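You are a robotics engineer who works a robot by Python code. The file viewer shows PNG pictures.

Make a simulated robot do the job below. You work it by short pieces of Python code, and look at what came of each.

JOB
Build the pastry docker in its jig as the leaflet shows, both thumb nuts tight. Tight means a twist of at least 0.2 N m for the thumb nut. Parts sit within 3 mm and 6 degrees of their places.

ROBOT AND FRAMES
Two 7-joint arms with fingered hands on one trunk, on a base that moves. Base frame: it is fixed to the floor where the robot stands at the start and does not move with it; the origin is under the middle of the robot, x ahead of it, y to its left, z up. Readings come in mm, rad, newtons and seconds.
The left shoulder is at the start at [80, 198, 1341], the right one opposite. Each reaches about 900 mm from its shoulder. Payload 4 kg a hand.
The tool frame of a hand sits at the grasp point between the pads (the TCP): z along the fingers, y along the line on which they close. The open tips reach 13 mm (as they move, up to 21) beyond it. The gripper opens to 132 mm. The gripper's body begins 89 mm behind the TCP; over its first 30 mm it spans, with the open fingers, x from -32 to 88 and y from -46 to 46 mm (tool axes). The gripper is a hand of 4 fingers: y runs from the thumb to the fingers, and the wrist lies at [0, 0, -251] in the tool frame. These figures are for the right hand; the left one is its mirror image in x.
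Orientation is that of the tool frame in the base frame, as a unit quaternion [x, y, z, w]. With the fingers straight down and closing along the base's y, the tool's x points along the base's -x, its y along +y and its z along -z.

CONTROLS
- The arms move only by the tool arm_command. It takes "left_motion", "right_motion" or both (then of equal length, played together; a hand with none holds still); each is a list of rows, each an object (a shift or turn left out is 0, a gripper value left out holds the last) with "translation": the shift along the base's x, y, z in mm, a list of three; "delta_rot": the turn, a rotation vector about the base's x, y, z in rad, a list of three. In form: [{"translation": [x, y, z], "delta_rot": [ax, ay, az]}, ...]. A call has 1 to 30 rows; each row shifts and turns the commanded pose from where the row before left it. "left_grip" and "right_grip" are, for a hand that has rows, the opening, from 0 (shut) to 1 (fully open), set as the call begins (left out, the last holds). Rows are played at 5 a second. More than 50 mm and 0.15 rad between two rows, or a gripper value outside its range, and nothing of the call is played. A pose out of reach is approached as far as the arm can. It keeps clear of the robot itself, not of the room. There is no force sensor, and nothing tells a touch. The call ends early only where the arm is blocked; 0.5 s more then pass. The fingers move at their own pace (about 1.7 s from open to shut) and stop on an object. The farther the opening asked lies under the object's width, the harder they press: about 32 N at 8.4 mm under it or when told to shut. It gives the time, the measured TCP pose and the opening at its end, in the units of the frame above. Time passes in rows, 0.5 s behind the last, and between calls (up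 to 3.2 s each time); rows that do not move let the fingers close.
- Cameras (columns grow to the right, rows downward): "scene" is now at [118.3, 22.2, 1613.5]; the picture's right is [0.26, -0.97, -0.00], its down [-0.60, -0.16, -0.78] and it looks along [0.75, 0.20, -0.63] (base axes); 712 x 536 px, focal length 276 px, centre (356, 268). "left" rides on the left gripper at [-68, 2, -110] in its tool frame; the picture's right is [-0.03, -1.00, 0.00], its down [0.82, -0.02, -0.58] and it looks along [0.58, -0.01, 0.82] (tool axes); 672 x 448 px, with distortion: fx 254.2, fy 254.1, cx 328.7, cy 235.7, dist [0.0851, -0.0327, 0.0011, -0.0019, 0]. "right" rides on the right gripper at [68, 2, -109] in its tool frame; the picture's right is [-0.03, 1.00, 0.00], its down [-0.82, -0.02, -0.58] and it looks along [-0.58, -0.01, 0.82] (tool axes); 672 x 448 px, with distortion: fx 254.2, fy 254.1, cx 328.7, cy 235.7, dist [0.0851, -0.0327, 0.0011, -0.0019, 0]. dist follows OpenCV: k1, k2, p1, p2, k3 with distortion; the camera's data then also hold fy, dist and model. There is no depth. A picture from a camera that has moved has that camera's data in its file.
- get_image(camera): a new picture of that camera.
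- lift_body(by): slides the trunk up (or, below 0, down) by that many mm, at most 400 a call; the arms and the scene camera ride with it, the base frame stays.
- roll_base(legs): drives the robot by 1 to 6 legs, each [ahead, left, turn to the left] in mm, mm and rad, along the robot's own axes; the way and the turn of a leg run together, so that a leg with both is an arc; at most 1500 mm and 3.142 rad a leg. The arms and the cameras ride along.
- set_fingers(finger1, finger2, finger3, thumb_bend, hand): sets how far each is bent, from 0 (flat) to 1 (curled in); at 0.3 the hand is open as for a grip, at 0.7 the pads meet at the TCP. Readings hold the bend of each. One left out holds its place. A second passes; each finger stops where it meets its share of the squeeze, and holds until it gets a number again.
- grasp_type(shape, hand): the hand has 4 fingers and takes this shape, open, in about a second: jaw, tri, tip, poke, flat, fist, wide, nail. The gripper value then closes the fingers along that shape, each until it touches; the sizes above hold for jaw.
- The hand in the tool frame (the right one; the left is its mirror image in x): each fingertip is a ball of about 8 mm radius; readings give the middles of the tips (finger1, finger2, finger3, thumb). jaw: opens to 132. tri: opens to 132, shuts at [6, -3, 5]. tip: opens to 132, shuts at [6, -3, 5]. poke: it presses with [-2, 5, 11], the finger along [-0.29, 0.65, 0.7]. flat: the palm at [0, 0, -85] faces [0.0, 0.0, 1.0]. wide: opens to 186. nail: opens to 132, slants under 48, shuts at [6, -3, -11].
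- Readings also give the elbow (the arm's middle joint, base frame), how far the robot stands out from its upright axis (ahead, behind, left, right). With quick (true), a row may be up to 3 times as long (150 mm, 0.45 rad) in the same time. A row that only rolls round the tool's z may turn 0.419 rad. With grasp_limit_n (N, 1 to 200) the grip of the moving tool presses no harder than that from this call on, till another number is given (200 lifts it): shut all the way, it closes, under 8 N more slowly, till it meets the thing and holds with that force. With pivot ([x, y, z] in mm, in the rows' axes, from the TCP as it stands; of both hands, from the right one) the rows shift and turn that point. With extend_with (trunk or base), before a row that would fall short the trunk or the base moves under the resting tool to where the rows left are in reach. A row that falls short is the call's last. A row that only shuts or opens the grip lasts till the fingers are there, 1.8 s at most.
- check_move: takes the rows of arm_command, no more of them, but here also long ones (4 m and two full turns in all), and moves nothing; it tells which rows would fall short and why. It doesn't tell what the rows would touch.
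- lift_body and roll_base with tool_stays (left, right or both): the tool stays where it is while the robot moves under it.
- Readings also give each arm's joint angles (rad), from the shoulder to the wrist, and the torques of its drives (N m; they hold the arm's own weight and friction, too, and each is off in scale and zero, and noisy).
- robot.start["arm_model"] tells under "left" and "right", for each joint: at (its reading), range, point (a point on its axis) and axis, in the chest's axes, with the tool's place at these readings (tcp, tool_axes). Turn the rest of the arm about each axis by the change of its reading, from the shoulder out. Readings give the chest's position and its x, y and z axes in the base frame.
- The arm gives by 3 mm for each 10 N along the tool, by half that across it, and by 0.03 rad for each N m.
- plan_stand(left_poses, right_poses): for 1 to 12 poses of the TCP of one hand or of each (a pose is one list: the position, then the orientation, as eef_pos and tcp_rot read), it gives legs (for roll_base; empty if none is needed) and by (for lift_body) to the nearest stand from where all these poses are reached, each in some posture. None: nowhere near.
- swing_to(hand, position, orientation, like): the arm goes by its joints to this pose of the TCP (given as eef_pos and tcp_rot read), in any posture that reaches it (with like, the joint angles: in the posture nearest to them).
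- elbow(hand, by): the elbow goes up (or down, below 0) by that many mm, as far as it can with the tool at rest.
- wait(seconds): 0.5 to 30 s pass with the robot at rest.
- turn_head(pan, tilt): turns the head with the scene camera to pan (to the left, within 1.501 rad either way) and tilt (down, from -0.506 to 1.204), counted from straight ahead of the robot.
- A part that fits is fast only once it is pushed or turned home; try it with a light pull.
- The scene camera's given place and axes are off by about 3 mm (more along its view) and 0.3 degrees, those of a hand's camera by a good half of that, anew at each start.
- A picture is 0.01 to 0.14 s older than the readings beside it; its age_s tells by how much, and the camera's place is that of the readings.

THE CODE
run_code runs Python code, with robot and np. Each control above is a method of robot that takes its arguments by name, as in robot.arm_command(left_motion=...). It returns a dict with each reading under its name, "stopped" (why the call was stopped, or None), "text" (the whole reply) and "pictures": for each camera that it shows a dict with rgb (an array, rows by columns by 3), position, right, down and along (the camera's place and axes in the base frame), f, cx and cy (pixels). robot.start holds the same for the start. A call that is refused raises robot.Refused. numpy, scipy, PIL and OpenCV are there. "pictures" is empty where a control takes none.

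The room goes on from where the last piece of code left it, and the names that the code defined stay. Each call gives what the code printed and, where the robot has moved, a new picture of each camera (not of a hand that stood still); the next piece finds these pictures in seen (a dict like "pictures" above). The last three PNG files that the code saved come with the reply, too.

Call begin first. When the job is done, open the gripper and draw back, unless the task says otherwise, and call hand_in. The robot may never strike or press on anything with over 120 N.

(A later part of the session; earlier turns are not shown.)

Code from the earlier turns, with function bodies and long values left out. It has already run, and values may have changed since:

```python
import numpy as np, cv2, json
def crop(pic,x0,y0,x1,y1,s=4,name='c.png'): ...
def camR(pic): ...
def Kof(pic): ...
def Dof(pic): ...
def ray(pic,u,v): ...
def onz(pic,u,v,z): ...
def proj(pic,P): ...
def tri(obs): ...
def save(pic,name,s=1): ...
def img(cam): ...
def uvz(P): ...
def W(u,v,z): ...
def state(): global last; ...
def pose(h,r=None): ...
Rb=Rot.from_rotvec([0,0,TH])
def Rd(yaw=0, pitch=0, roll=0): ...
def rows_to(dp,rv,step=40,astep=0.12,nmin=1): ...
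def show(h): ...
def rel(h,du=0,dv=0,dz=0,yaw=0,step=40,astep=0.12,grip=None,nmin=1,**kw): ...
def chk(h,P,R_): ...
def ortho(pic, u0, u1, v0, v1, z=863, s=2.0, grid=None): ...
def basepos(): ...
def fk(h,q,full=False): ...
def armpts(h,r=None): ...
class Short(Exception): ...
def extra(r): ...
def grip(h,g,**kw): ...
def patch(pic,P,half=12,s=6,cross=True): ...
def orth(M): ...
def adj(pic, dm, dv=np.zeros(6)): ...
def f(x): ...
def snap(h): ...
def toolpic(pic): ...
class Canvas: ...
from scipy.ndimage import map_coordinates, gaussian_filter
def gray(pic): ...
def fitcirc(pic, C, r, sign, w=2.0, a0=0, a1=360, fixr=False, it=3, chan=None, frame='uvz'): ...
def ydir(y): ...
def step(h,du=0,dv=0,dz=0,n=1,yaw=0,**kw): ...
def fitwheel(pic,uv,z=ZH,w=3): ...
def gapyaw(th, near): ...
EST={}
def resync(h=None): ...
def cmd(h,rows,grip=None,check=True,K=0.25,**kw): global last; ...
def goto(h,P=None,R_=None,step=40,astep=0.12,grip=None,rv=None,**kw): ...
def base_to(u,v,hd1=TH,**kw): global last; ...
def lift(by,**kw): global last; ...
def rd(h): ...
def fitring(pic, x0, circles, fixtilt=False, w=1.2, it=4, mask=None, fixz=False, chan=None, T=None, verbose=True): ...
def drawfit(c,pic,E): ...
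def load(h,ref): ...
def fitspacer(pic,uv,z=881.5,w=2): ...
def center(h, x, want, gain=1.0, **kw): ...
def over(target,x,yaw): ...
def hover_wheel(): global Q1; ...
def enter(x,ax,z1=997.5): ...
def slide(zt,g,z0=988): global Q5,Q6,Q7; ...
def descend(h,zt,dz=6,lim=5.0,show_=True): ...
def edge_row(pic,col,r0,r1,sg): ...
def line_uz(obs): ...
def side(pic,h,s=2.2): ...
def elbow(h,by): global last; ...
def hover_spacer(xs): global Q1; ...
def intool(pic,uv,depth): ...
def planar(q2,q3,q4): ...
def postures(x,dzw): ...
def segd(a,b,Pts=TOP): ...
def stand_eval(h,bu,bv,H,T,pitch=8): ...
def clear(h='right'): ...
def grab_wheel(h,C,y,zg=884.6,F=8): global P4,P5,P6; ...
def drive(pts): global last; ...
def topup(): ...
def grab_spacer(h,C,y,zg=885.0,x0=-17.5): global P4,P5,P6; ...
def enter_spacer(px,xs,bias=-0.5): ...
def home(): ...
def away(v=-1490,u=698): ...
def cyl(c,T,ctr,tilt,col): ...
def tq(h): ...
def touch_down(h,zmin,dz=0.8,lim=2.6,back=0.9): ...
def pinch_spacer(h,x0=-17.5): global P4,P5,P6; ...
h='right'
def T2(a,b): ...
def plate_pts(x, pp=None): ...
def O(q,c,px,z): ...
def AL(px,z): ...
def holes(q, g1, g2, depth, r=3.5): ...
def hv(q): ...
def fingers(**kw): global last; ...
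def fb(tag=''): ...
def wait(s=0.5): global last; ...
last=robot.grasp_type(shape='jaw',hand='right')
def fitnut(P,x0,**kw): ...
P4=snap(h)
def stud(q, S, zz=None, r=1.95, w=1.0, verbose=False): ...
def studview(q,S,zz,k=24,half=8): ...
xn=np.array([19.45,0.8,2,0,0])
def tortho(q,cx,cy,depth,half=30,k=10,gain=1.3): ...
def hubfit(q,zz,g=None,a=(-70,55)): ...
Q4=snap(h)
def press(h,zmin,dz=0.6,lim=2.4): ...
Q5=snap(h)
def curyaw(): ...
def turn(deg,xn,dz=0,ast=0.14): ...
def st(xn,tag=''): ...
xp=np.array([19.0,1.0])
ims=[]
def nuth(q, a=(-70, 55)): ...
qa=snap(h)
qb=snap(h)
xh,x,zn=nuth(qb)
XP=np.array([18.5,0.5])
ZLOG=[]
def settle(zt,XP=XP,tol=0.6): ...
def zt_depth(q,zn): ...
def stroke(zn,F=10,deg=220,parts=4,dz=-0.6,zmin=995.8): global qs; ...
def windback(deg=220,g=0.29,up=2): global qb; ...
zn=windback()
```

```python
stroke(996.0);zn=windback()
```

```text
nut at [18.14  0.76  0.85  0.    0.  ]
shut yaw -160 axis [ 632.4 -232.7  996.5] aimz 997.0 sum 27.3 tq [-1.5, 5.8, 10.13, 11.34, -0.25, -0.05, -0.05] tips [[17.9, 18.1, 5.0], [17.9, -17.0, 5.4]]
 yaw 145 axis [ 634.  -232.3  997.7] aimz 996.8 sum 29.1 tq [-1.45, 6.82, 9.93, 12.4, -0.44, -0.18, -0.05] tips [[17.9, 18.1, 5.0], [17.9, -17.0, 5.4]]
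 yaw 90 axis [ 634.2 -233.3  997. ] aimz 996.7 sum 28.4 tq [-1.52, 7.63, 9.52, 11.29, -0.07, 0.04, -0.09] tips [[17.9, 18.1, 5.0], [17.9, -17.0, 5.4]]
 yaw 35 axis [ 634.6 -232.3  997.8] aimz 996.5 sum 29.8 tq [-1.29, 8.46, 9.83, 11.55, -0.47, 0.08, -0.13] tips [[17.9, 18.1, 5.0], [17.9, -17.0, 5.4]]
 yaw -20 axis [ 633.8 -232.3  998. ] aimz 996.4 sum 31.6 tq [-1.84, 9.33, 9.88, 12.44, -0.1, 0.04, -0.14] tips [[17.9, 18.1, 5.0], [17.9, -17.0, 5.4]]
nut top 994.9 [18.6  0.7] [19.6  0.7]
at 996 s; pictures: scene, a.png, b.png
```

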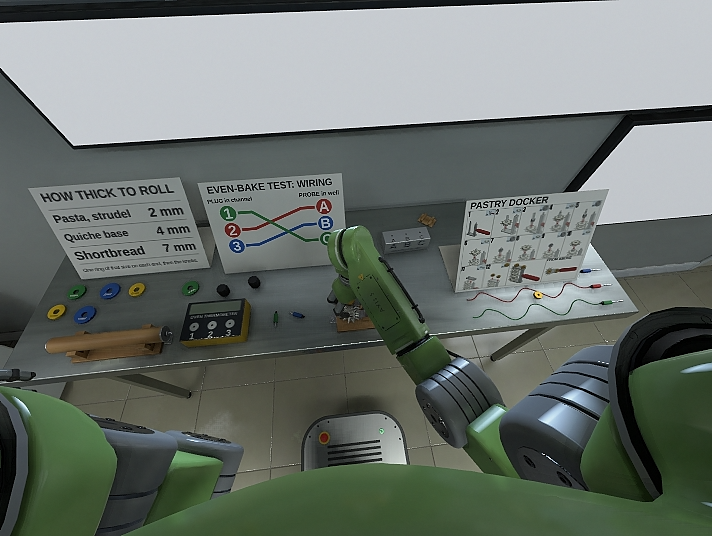

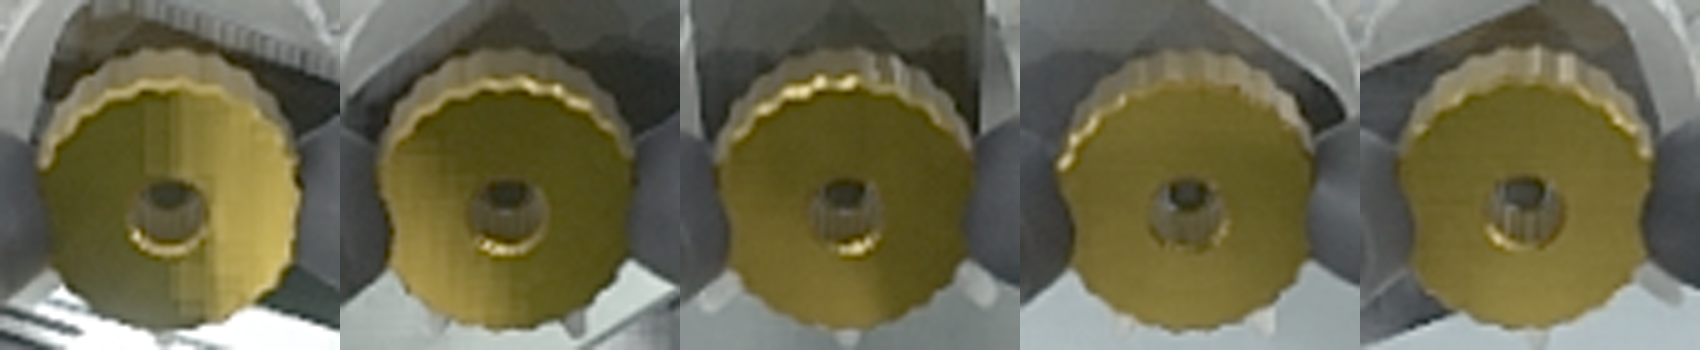

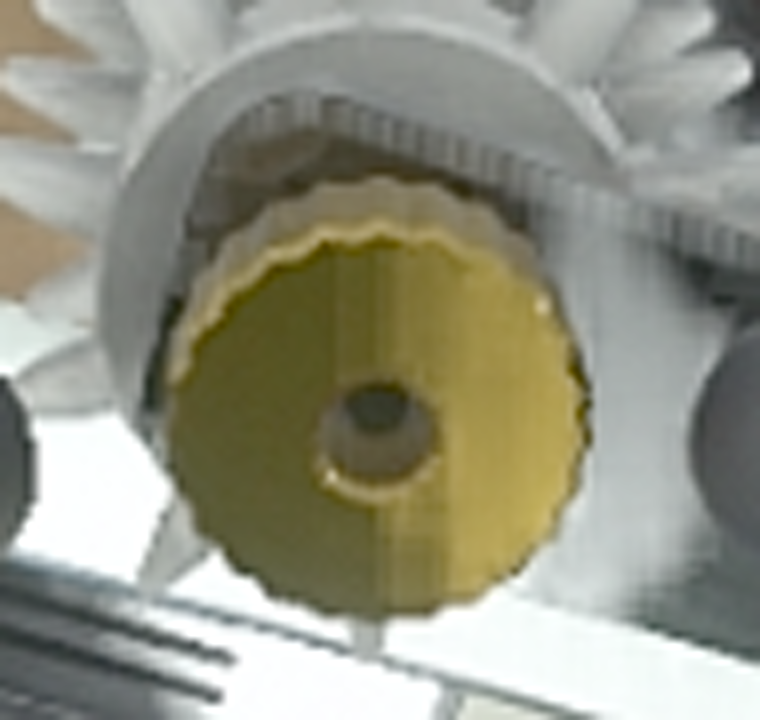

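```python
stroke(995.0,zmin=995.4);zn=windback()
```

```text
nut at [18.72  0.91  1.05  0.    0.  ]
shut yaw -160 axis [ 633.3 -232.5  996.4] aimz 996.0 sum 26.8 tq [-1.45, 5.48, 9.98, 11.33, -0.26, -0.11, -0.07] tips [[17.1, 20.5, 4.7], [17.1, -18.3, 5.4]]
 yaw 145 axis [ 637.  -233.1  996.5] aimz 995.8 sum 29.8 tq [-0.02, 6.65, 10.45, 12.68, -0.59, -0.2, 0.01] tips [[17.9, 18.0, 3.8], [17.9, -17.0, 4.3]]
 yaw 90 axis [ 635.  -232.9  996.8] aimz 995.7 sum 28.1 tq [-0.42, 7.61, 9.22, 11.22, -1.25, -0.36, -0.15] tips [[18.3, 17.9, 5.0], [17.9, -17.0, 4.3]]
 yaw 35 axis [ 635.5 -232.5  997.2] aimz 995.5 sum 30.9 tq [-0.52, 9.45, 9.52, 11.96, -0.45, -0.24, -0.14] tips [[18.2, 18.4, 5.1], [19.1, -15.8, 5.4]]
 yaw -20 axis [ 634.6 -232.5  998. ] aimz 995.4 sum 31.0 tq [-1.16, 9.77, 9.46, 11.74, 0.03, 0.02, 0.05] tips [[17.9, 18.5, 4.8], [18.5, -17.2, 4.8]]
nut top 996.1 [19.5  0.1] [20.   0.2]
at 1016 s; pictures: scene, a.png, b.png
```

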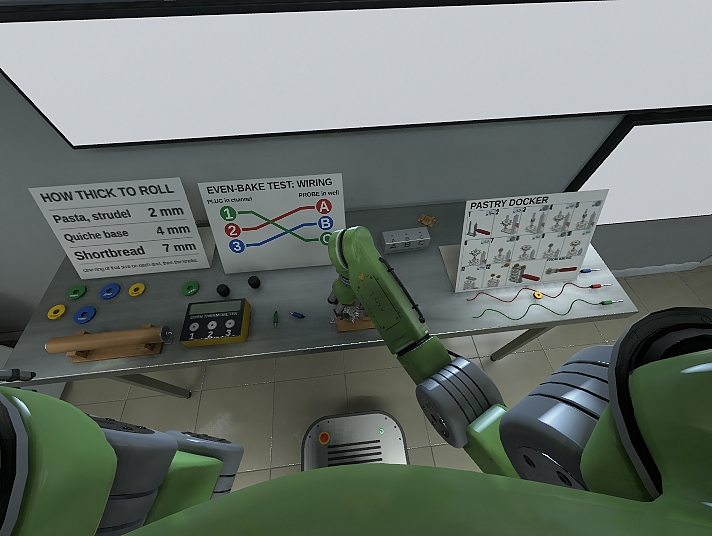

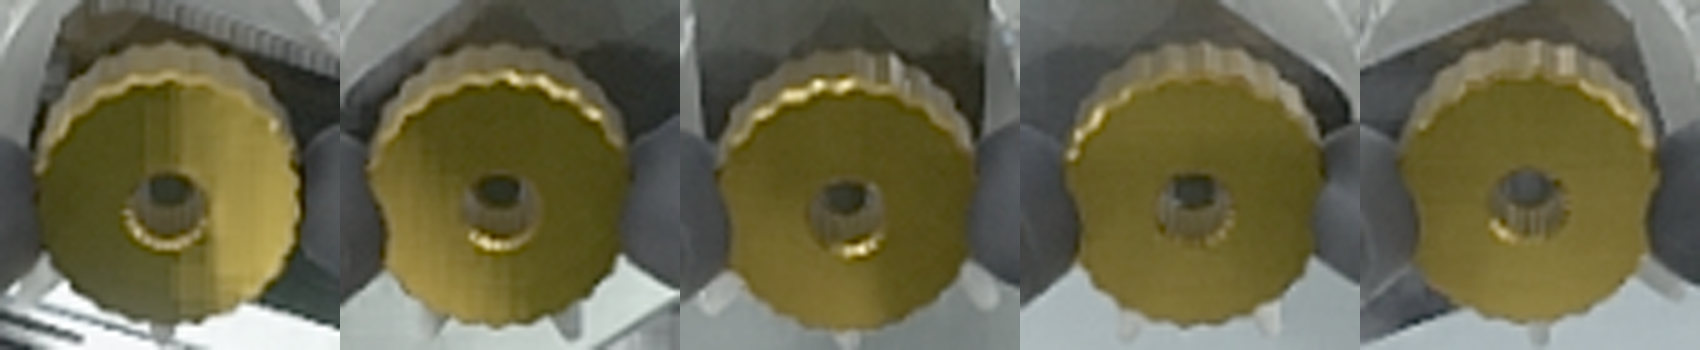

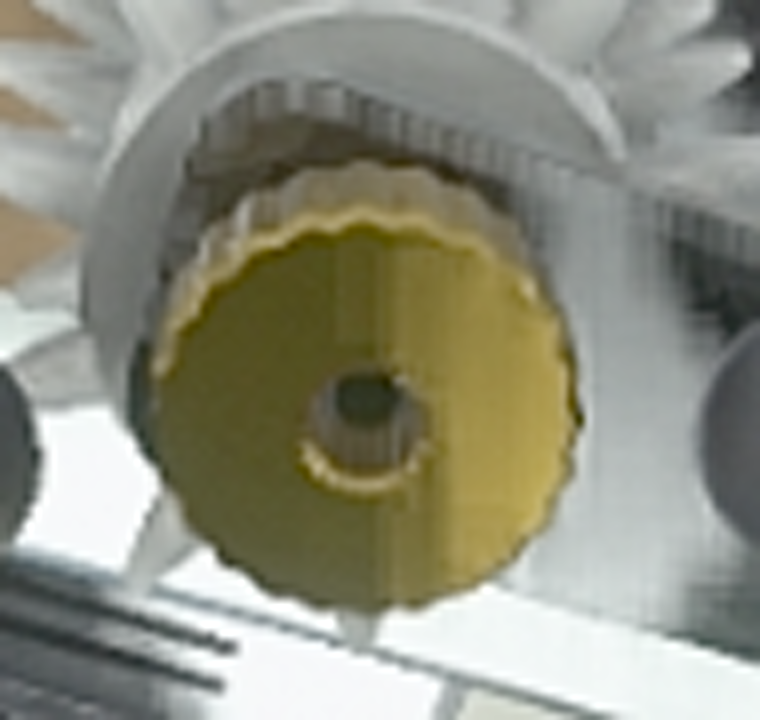

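```python
def knurl(q,x0=None,a0=118,a1=242,dep=2.0,ret=False):
    x,E=fitnut(q,(18.5,0.5,dep,0,0) if x0 is None else x0,verbose=False);T=toolpic(q)
    a=np.radians(np.arange(a0,a1,1.0));r=np.linspace(10.8,14,33)
    Pp=np.stack([x[0]+r[None]*np.cos(a)[:,None],x[1]+r[None]*np.sin(a)[:,None],x[2]+0*r[None]*a[:,None]],-1)
    m=proj(T,Pp.reshape(-1,3));rgb=q['rgb'].astype(float);ch=rgb[...,2]/(rgb.sum(2)+1)
    lum=rgb[...,2]
    I=map_coordinates(lum,[m[:,1],m[:,0]],order=3).reshape(len(a),-1)
    lo=I[:,:4].mean(1,keepdims=True);hi=I[:,-4:].mean(1,keepdims=True)
    e=(1-((I-lo)/(hi-lo+1e-6)).clip(0,1)).sum(1)*0.1+10.8;w=(np.abs(hi-lo).ravel()>25)*1.0
    best=[]
    for n in (20,22,24,26,28,30):
        A=np.c_[np.cos(n*a),np.sin(n*a),np.ones_like(a),np.cos(a),np.sin(a)]*w[:,None];c=np.linalg.lstsq(A,e*w,rcond=None)[0]
        best.append((n,round(float(np.hypot(c[0],c[1])),2),round(float(np.degrees(np.arctan2(c[1],c[0]))/n),1)))
    return best if ret else best[2]
print(knurl(qs[0],ret=True))
for q in qs+[qb]: print(knurl(q))
save(np.hstack([tortho(q,*fitnut(q,(18.5,.5,2,0,0),verbose=False)[0][:2],2,15,10,1.6) for q in qs+[qb]]),'a.png')
```

```text
[(20, 0.04, 0.2), (22, 0.04, 3.1), (24, 0.19, 4.4), (26, 0.14, 3.4), (28, 0.12, -1.5), (30, 0.08, -2.0)]
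(24, 0.19, 4.4)
(24, 0.12, 1.5)
(24, 0.12, 3.2)
(24, 0.18, 4.4)
(24, 0.17, 5.5)
(24, 0.12, 1.5)
at 1016 s; pictures: a.png
```

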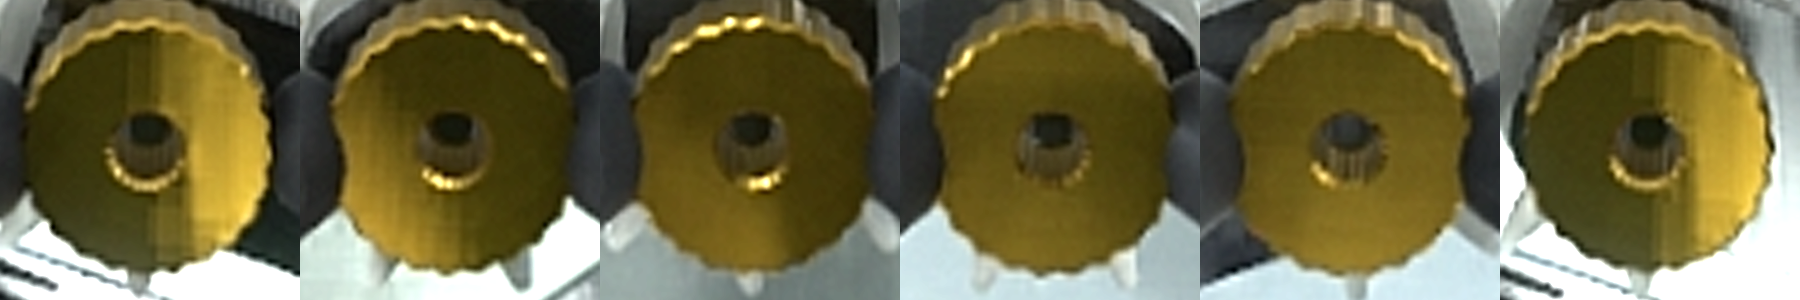

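```python
def polar(q,x,r0=10.5,r1=14.5):
    T=toolpic(q);a=np.radians(np.arange(0,360,0.25));r=np.linspace(r1,r0,80)
    Pp=np.stack([x[0]+r[:,None]*np.cos(a)[None],x[1]+r[:,None]*np.sin(a)[None],x[2]+0*r[:,None]*a[None]],-1)
    m=proj(T,Pp.reshape(-1,3)).reshape(80,-1,2).astype(np.float32)
    return np.clip(cv2.remap(q['rgb'],m[...,0],m[...,1],cv2.INTER_CUBIC)*1.6,0,255).astype(np.uint8)
o=[polar(q,fitnut(q,(18.5,.5,2,0,0),verbose=False)[0]) for q in (P4,qb,qa)]
save(np.vstack(o),'a.png')
for im in o:
    g=im[30:48].astype(float).sum(2).mean(0);g-=gaussian_filter(g,40,mode='wrap');F_=np.abs(np.fft.rfft(g));print(np.argsort(-F_[15:40])[:3]+15)
# side look
AIM=[EST[h][0].copy(),EST[h][1]]
rel(h,dz=35,step=15);rel(h,yaw=-100,astep=0.14);rel(h,yaw=-100,astep=0.14);grip(h,0.6)
goto(h,(540,-245,1030),Rd(0),step=25);goto(h,(545,-245,965),Rd(0,20),step=15);rd(h)
SV=snap(h);Canvas(SV,270,200,400,330,8,1.5).save('b.png')
```

```text
[23 24 16]
[23 24 21]
[24 17 23]
meas [ 543.8 -243.7  966.5] aim [ 544.7 -244.7  965.4] tq [-1.28, 0.31, 6.67, 11.57, -0.37, -0.42, -0.21] w 78.7 tips [48.0, 6.7, 47.1, 6.7, -47.2, 4.8, -47.0, 5.1]
at 1027 s; pictures: scene, right, a.png, b.png
```

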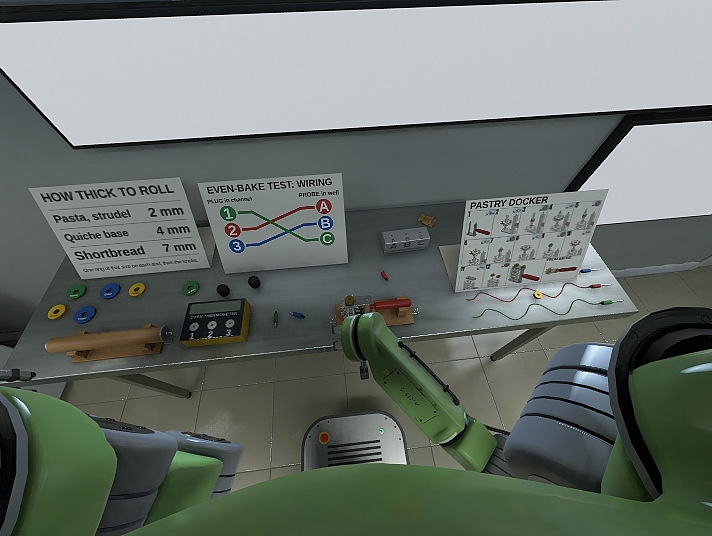

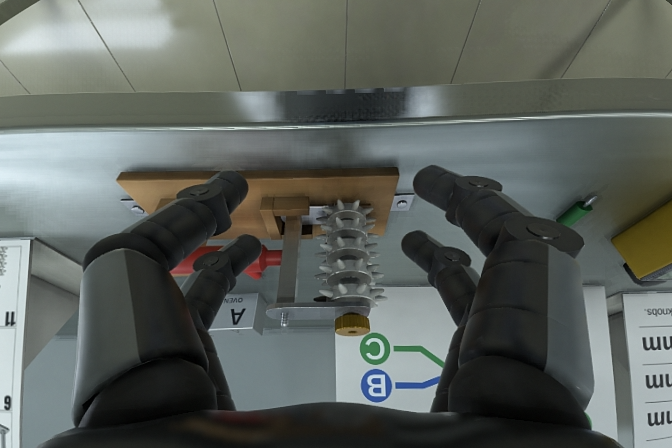

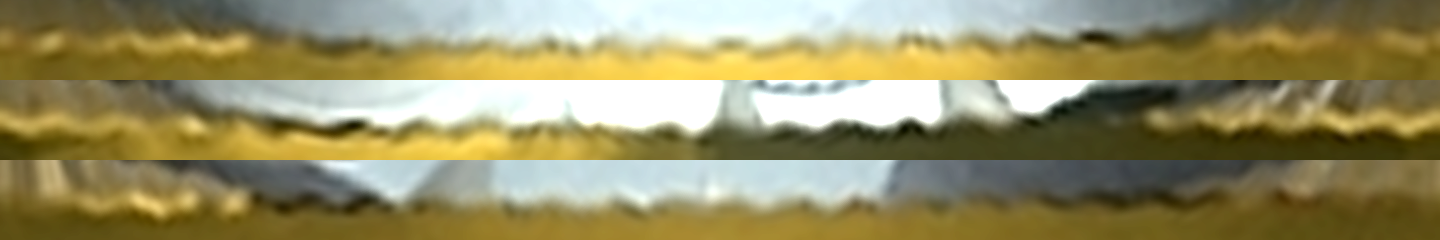

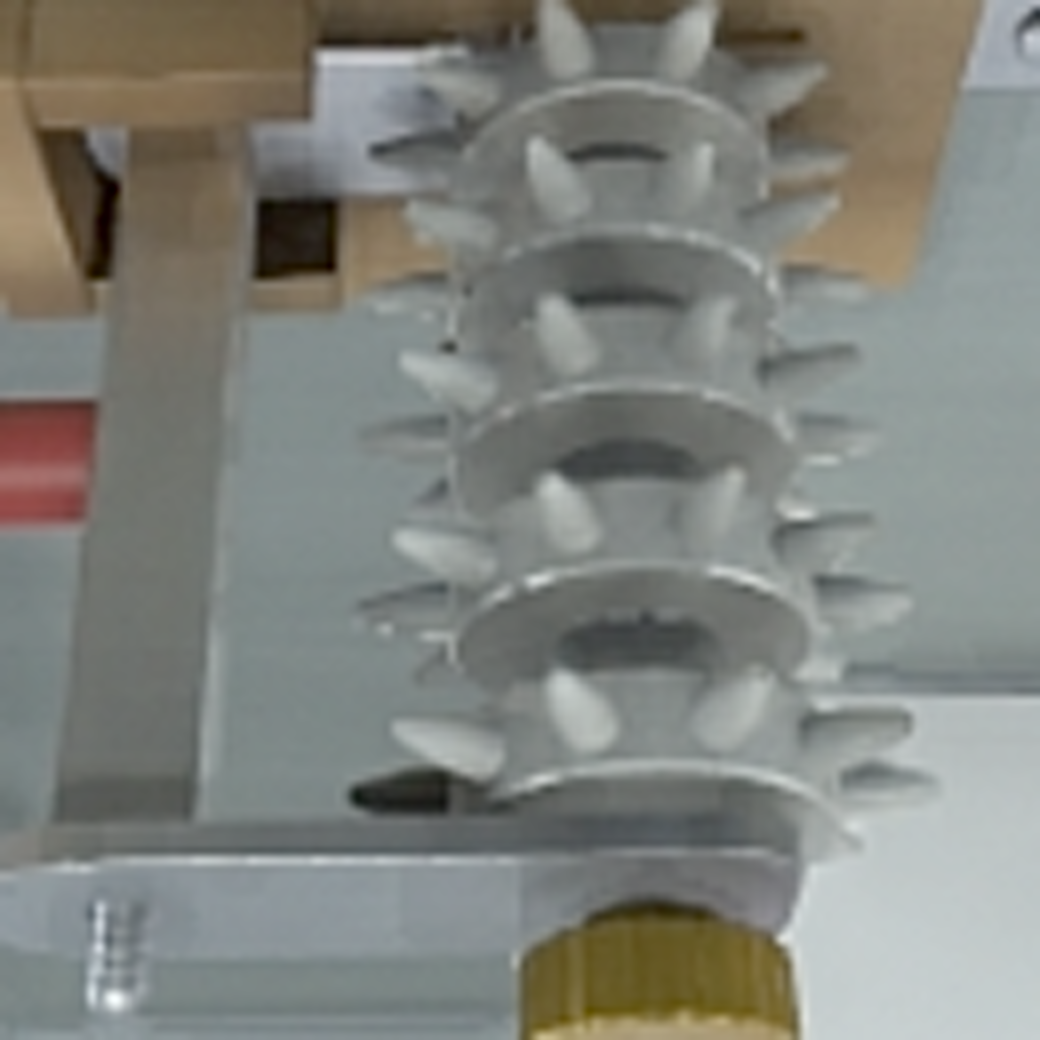

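```python
goto(h,(545,-245,1035),Rd(0),step=20)
a_=uvz(AIM[0]);goto(h,(600,-240,1035),Rd(100),step=20,grip=0.29,astep=0.14);goto(h,(a_[0],a_[1],1030),Rd(200),step=20,astep=0.14)
goto(h,(a_[0],a_[1],1012),step=6);rd(h)
q,x=settle(995.2,tol=1.0);print(x.round(1))
descend(h,998.5,3.5,show_=False);rd(h)
def stroke(zn,F=10,deg=210,parts=4,dz=-0.6,zmin=995.4,ph=True):
    global qs
    zt=max(zn+1.0,zmin);step(h,dz=zt-EST[h][0][2],n=2,K=0)
    q,x=settle(zn);print('nut at',x.round(2))
    grip(h,0.0,grasp_limit_n=F,K=0);step(h,n=2,K=0);qs=[snap(h)];st(XP,'shut %s'%(knurl(qs[-1])[1:],))
    dz=max(dz,zmin-zt)
    for i in range(parts):
        turn(-deg/parts,XP,dz=dz/parts);qs.append(snap(h));st(XP,str(knurl(qs[-1])[1:]))
    save(np.hstack([Canvas(q,298,145,366,215,5,1.7).im for q in qs]),'a.png')
def windback(deg=210,g=0.29,up=2):
    global qb
    grip(h,g,K=0)
    if up: step(h,dz=up,K=0)
    turn(deg,XP,dz=0,ast=0.148);step(h,n=1,K=0);qb=snap(h);QB.append(qb)
    save(np.hstack([tortho(q,*fitnut(q,(18.5,.5,3,0,0),verbose=False)[0][:2],3,6,25,2.0) for q in QB[-5:]]),'b.png')
QB=[qb]
stroke(995.2,F=12);windback()
```

```text
off the aim by [ 1.   1.5 -3.6] [0.001 0.003 0.004]
meas [ 615.4 -238.9 1013.3] aim [ 616.3 -239.8 1012.3] tq [-1.53, 5.35, 10.01, 10.98, -0.24, -0.01, -0.18] w 38.3 tips [27.6, 5.3, 27.5, 5.0, -26.6, 4.7, -27.4, 5.1]
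[17.7  1.2 16.8  0.   0. ]
meas [ 616.4 -237.4  997.6] aim [ 616.6 -238.1  998.5] tq [-1.23, 6.36, 9.65, 11.17, -0.07, -0.12, -0.03] w 38.3 tips [27.6, 5.3, 27.5, 5.0, -26.6, 4.7, -27.4, 5.1]
nut at [19.16  1.09  1.75  0.    0.  ]
shut (0.26, 5.8) yaw -160 axis [ 635.3 -232.6  996.7] aimz 996.2 sum 28.7 tq [-0.45, 6.81, 10.19, 11.7, -0.38, -0.12, -0.07] tips [[18.3, 17.6, 4.6], [18.2, -18.0, 5.0]]
(0.13, 1.6) yaw 148 axis [ 635.1 -234.1  997.3] aimz 996.0 sum 26.5 tq [-0.59, 5.83, 9.17, 11.52, -0.9, -0.33, 0.03] tips [[18.3, 17.6, 4.6], [18.2, -18.0, 5.0]]
(0.14, 3.8) yaw 95 axis [ 635.1 -233.6  996.9] aimz 995.9 sum 29.6 tq [-1.93, 7.96, 9.33, 12.28, -0.32, -0.12, -0.2] tips [[18.3, 17.6, 4.6], [18.2, -18.0, 5.0]]
(0.17, 3.7) yaw 43 axis [ 635.5 -233.8  995.3] aimz 995.7 sum 29.5 tq [-0.48, 8.58, 9.86, 11.11, -0.86, -0.25, -0.06] tips [[18.3, 17.6, 4.6], [17.9, -17.3, 5.1]]
(0.14, 5.8) yaw -10 axis [ 636.3 -232.5  996.2] aimz 995.6 sum 30.3 tq [-0.87, 9.1, 9.68, 11.56, -0.64, -0.17, -0.14] tips [[18.2, 18.0, 5.3], [17.9, -17.3, 5.1]]
at 1061 s; pictures: scene, right, left, a.png, b.png
```

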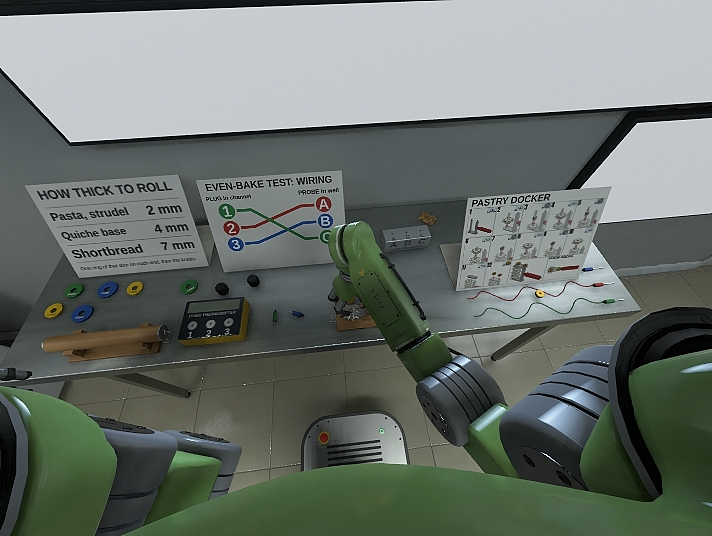

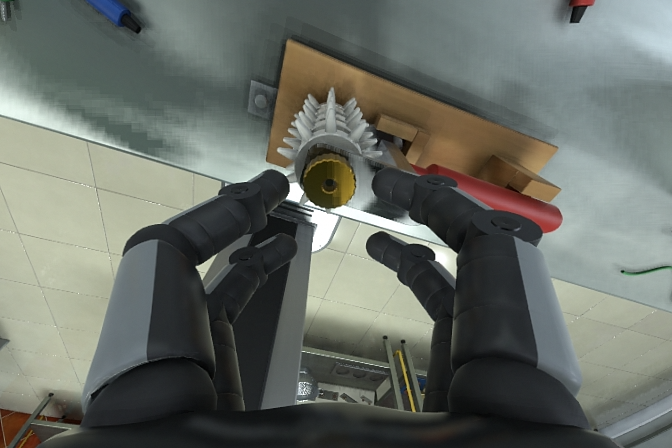

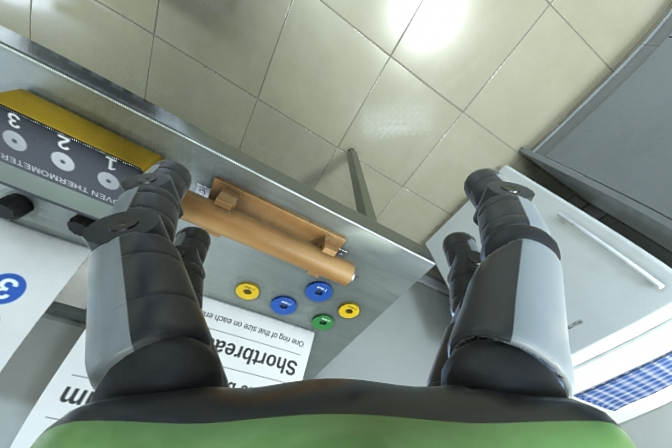

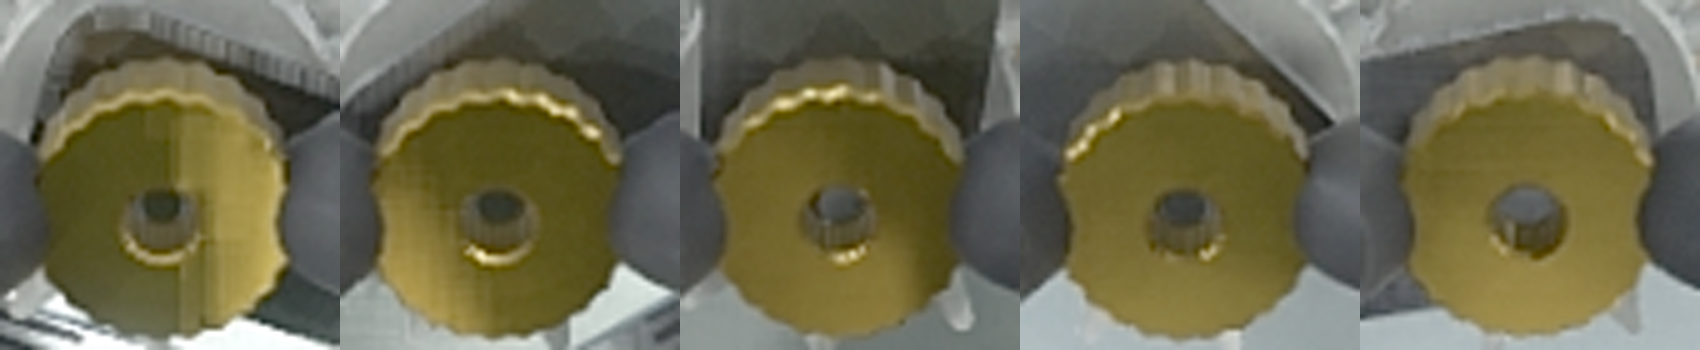

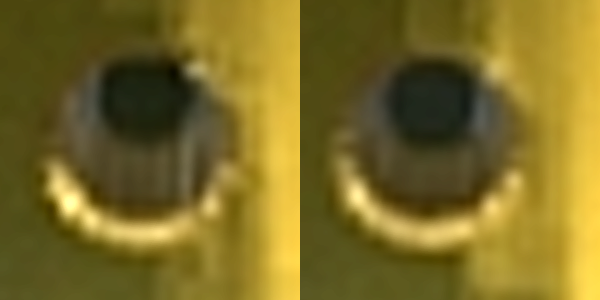

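```python
stroke(994.8,F=12);windback()
stroke(994.4,F=12);windback()
```

```text
nut at [18.83  0.09  0.9   0.    0.  ]
shut (0.16, 6.9) yaw -160 axis [ 636.1 -233.6  996.3] aimz 995.8 sum 27.6 tq [-0.93, 6.3, 9.53, 11.8, -0.33, -0.21, -0.11] tips [[17.6, 18.5, 4.5], [17.9, -19.3, 5.3]]
(0.12, -6.2) yaw 148 axis [ 635.9 -232.5  995.6] aimz 995.7 sum 26.9 tq [-1.59, 6.17, 10.18, 10.53, 0.16, 0.01, -0.05] tips [[18.3, 17.5, 4.7], [18.3, -18.4, 5.3]]
(0.17, -7.1) yaw 95 axis [ 635.7 -233.   995.6] aimz 995.6 sum 32.7 tq [-1.24, 8.79, 11.1, 12.83, -0.23, 0.02, -0.13] tips [[18.3, 17.5, 4.7], [18.3, -18.4, 5.3]]
(0.15, -7.0) yaw 43 axis [ 636.7 -233.8  997.5] aimz 995.5 sum 29.9 tq [-0.14, 7.71, 9.66, 12.53, -0.64, -0.38, -0.08] tips [[18.3, 17.5, 4.7], [17.5, -17.4, 4.8]]
(0.17, 6.2) yaw -10 axis [ 635.8 -232.8  996.6] aimz 995.4 sum 31.2 tq [-1.69, 8.94, 10.24, 11.98, -0.31, -0.08, -0.07] tips [[18.3, 17.5, 4.7], [17.5, -18.1, 4.6]]
nut at [18.3   0.35  2.3   0.    0.  ]
shut (0.25, -3.1) yaw -160 axis [ 635.7 -233.9  997.8] aimz 995.4 sum 27.8 tq [-1.15, 6.53, 9.66, 11.62, -0.36, -0.16, -0.06] tips [[17.5, 17.4, 5.4], [17.4, -19.0, 4.5]]
(0.14, -5.3) yaw 148 axis [ 635.8 -234.   996.9] aimz 995.4 sum 26.1 tq [-1.24, 6.26, 8.89, 10.99, -0.52, -0.22, -0.17] tips [[17.5, 17.4, 5.4], [17.4, -19.0, 4.5]]
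(0.15, 6.3) yaw 95 axis [ 635.4 -232.8  996.5] aimz 995.4 sum 28.4 tq [-0.66, 7.43, 9.43, 11.57, -1.27, -0.29, -0.09] tips [[17.5, 17.4, 5.4], [17.4, -19.0, 4.5]]
(0.16, 6.7) yaw 43 axis [ 635.5 -232.4  996.3] aimz 995.4 sum 29.3 tq [-0.74, 7.31, 10.25, 11.74, -0.93, -0.35, -0.07] tips [[17.5, 17.4, 5.4], [18.4, -17.4, 4.6]]
(0.14, -4.9) yaw -10 axis [ 635.5 -231.8  996.4] aimz 995.4 sum 27.3 tq [-0.2, 7.73, 8.67, 10.94, -0.82, -0.26, -0.11] tips [[18.3, 17.1, 5.3], [18.6, -17.0, 4.7]]
at 1101 s; pictures: scene, a.png, b.png
```

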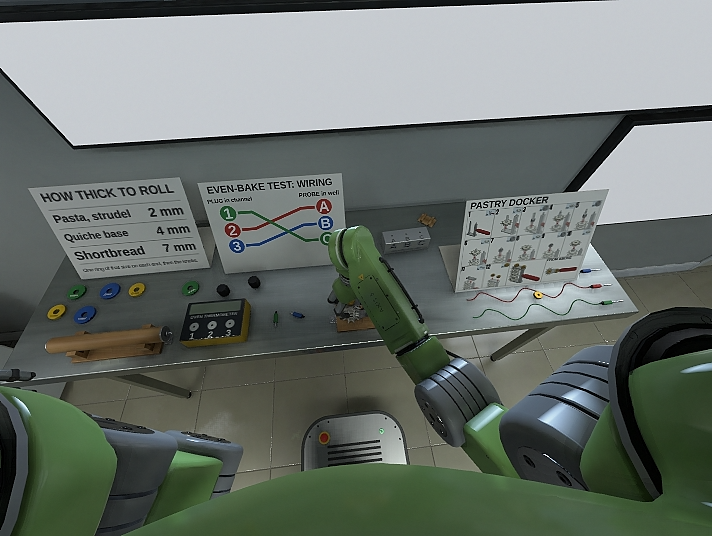

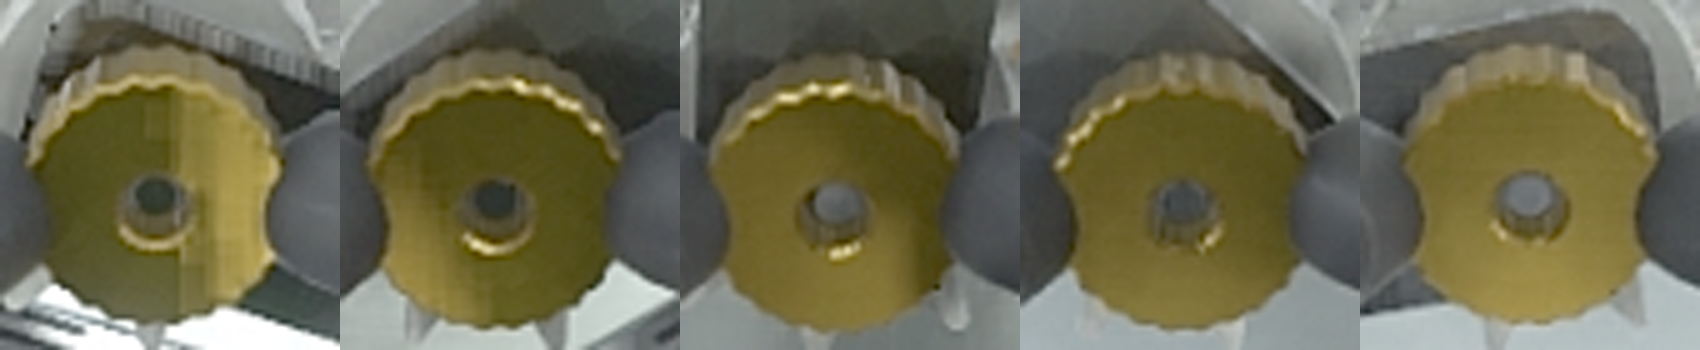

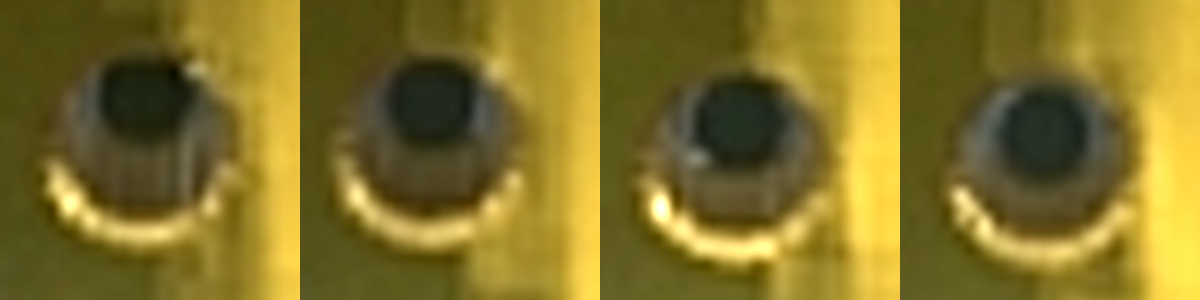

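```python
stroke(993.8,F=14,zmin=995.2);windback()
```

```text
nut at [18.14  0.19  2.35 -0.   -0.  ]
shut (0.29, -3.4) yaw -160 axis [ 635.4 -233.3  996.5] aimz 995.2 sum 27.9 tq [-0.74, 6.3, 10.43, 11.14, -0.5, -0.22, -0.14] tips [[17.9, 19.5, 4.0], [18.9, -16.8, 5.7]]
(0.12, 5.2) yaw 148 axis [ 637.5 -234.9  995.8] aimz 995.2 sum 27.1 tq [-1.09, 6.19, 10.01, 10.89, -0.52, -0.25, -0.1] tips [[18.1, 17.6, 4.0], [18.9, -16.8, 5.7]]
(0.12, 1.6) yaw 95 axis [ 635.4 -234.8  995.3] aimz 995.2 sum 27.9 tq [-1.26, 6.93, 9.59, 11.35, -0.19, -0.23, -0.02] tips [[18.1, 17.6, 4.0], [17.9, -16.1, 5.2]]
(0.17, 5.6) yaw 43 axis [ 634.8 -235.1  995.9] aimz 995.2 sum 29.5 tq [-2.37, 8.68, 9.89, 10.95, -0.13, 0.02, 0.07] tips [[18.1, 17.6, 4.0], [17.9, -16.1, 5.2]]
(0.23, 6.8) yaw -10 axis [ 634.8 -233.   998.3] aimz 995.2 sum 28.3 tq [-0.77, 8.41, 8.88, 11.0, -0.69, -0.52, -0.2] tips [[18.7, 10.6, 3.3], [18.5, -8.1, 2.8]]
at 1118 s; pictures: scene, a.png, b.png
```

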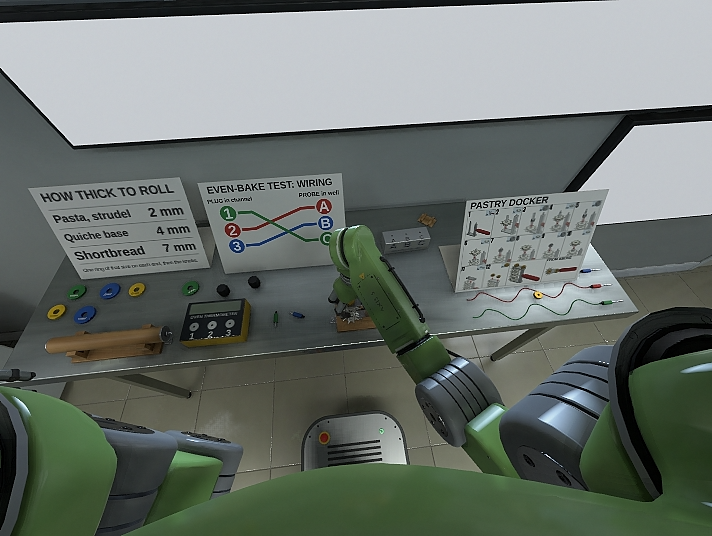

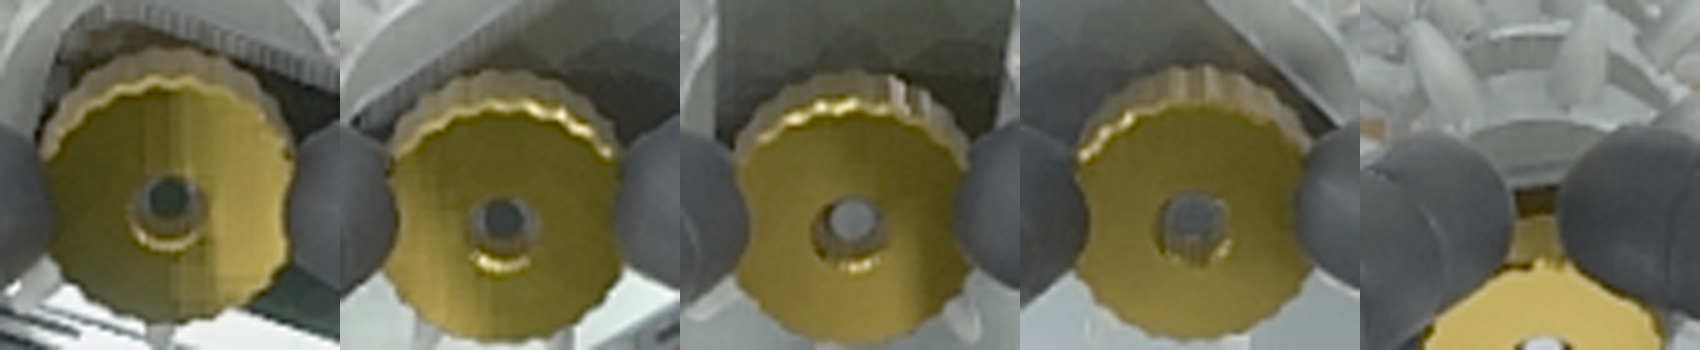

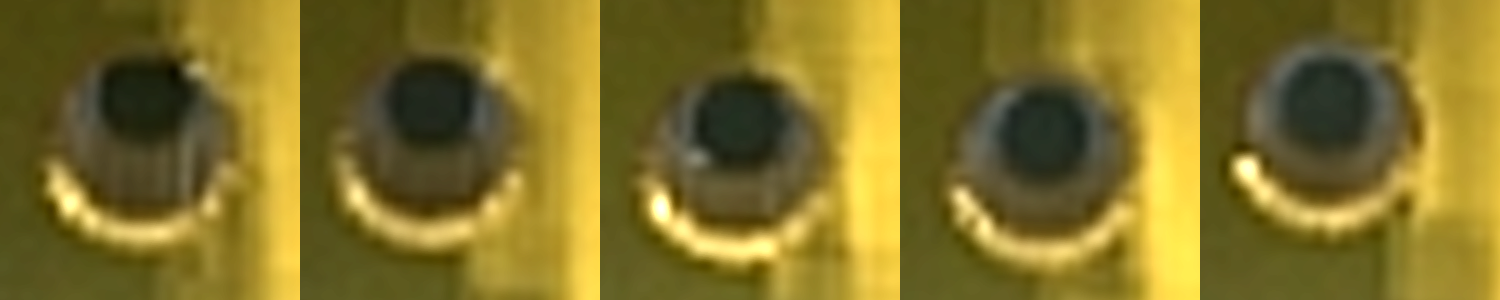

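```python
save(np.hstack([Canvas(q,220,20,450,260,3.5,1.4).im for q in (qs[-2],qs[-1])]),'a.png')
save(np.hstack([Canvas(q,250,20,580,260,2.7,1.4).im for q in (QB[-2],QB[-1])]),'b.png')
for q in qs: print(uvz(q['tcp']).round(1),q['rot'].as_matrix()[:,2].round(3),uvz(q['position']).round(1))
rd(h)
```

```text
[ 617.9 -239.2  996.6] [-0.004 -0.002 -1.   ] [ 682.8 -217.6 1105.7]
[ 622.2 -224.5  995.8] [-0.002 -0.    -1.   ] [ 679.3 -261.6 1105.3]
[ 634.3 -216.3  995.3] [-0.002  0.001 -1.   ] [ 640.8 -284.9 1104.6]
[ 648.7 -223.   995.9] [ 0.  0. -1.] [ 598.1 -268.9 1105.8]
[ 652.9 -236.8  998.3] [-0.002 -0.002 -1.   ] [ 587.6 -224.1 1106.2]
meas [ 616.6 -240.4  999.2] aim [ 617.7 -239.8  997.2] tq [-1.51, 6.4, 9.78, 11.41, 0.0, -0.11, 0.01] w 39.8 tips [26.3, 4.9, 26.7, 5.9, -27.2, 5.3, -27.3, 4.5]
at 1118 s; pictures: a.png, b.png
```

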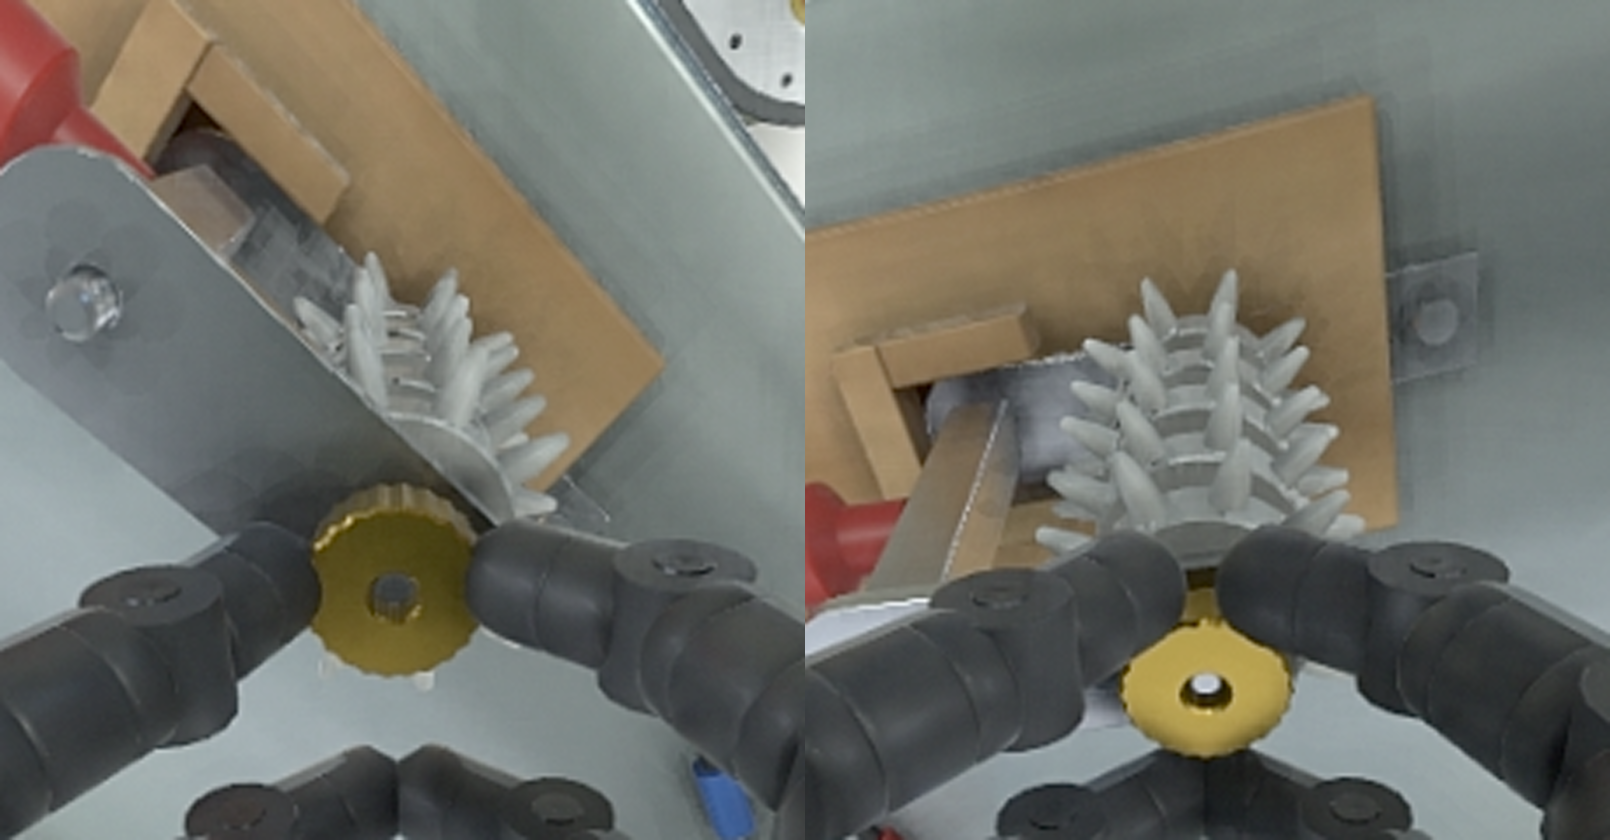

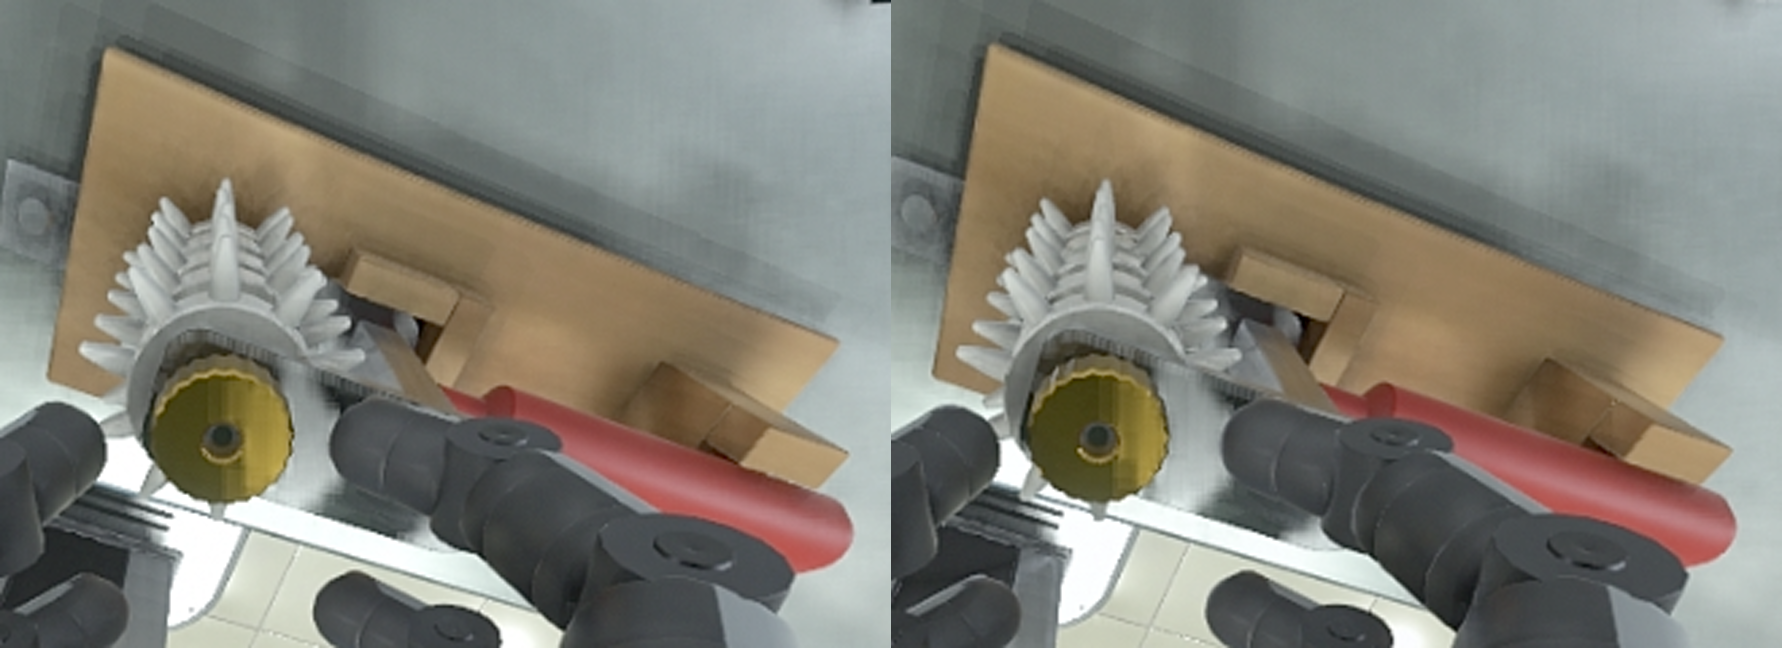

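```python
def tqavg(n=6):
    a=[]
    for i in range(n):
        step(h,n=1,K=0);a.append(last[h+'_joint torques'])
    return np.mean(a,0)
turn(-98,XP,ast=0.148);step(h,dz=995.0-EST[h][0][2],n=2,K=0)
q,x=settle(993.6,XP=np.array([18.9,0.3]),tol=0.5);print(x.round(2));st(XP)
b0=tqavg();print('open',b0.round(2))
grip(h,0.0,grasp_limit_n=200,K=0);step(h,n=3,K=0);st(XP,'shut');print(last[h+'_grip_width'],extra(last))
b1=tqavg();print('shut',b1.round(2));qs=[q,snap(h)];print(knurl(q),knurl(qs[-1]),fitnut(qs[-1],(18.5,.5,2,0,0),verbose=False)[0].round(2))
save(np.hstack([Canvas(q,280,125,385,230,7,1.7).im for q in qs]),'a.png')
```

```text
[18.58  0.43  2.1   0.    0.  ]
 yaw 102 axis [ 635.1 -232.5  996.5] aimz 995.0 sum 27.7 tq [-1.88, 6.73, 9.35, 11.62, -0.16, -0.05, -0.15] tips [[17.5, 26.3, 4.9], [18.3, -27.3, 4.5]]
open [-1.51  7.09  9.48 11.11 -0.22 -0.14 -0.1 ]
shut yaw 102 axis [ 634.9 -232.3  996. ] aimz 995.0 sum 28.7 tq [-0.98, 8.19, 9.68, 10.79, -0.34, -0.33, -0.09] tips [[18.2, 19.3, 5.1], [17.3, -18.3, 3.7]]
14.5 {}
  off the aim by [-1.   3.7  3. ] [ 0.001 -0.     0.002]
  off the aim by [-0.9  3.8  3. ] [ 0.001 -0.     0.002]
  off the aim by [-0.5  3.6  3.2] [ 0.001 -0.     0.002]
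  off the aim by [-0.4  3.7  3.3] [ 0.001 -0.     0.002]
  off the aim by [-0.4  3.7  3.4] [ 0.001 -0.     0.002]
  off the aim by [-0.4  3.7  3.5] [ 0.001 -0.     0.002]
shut [ 2.04  5.2   7.91  8.84 -2.99 -0.89 -0.03]
(24, 0.1, 3.2) (24, 0.99, -3.3) [18.5   1.68  2.    0.   -0.  ]
at 1131 s; pictures: scene, right, a.png
```

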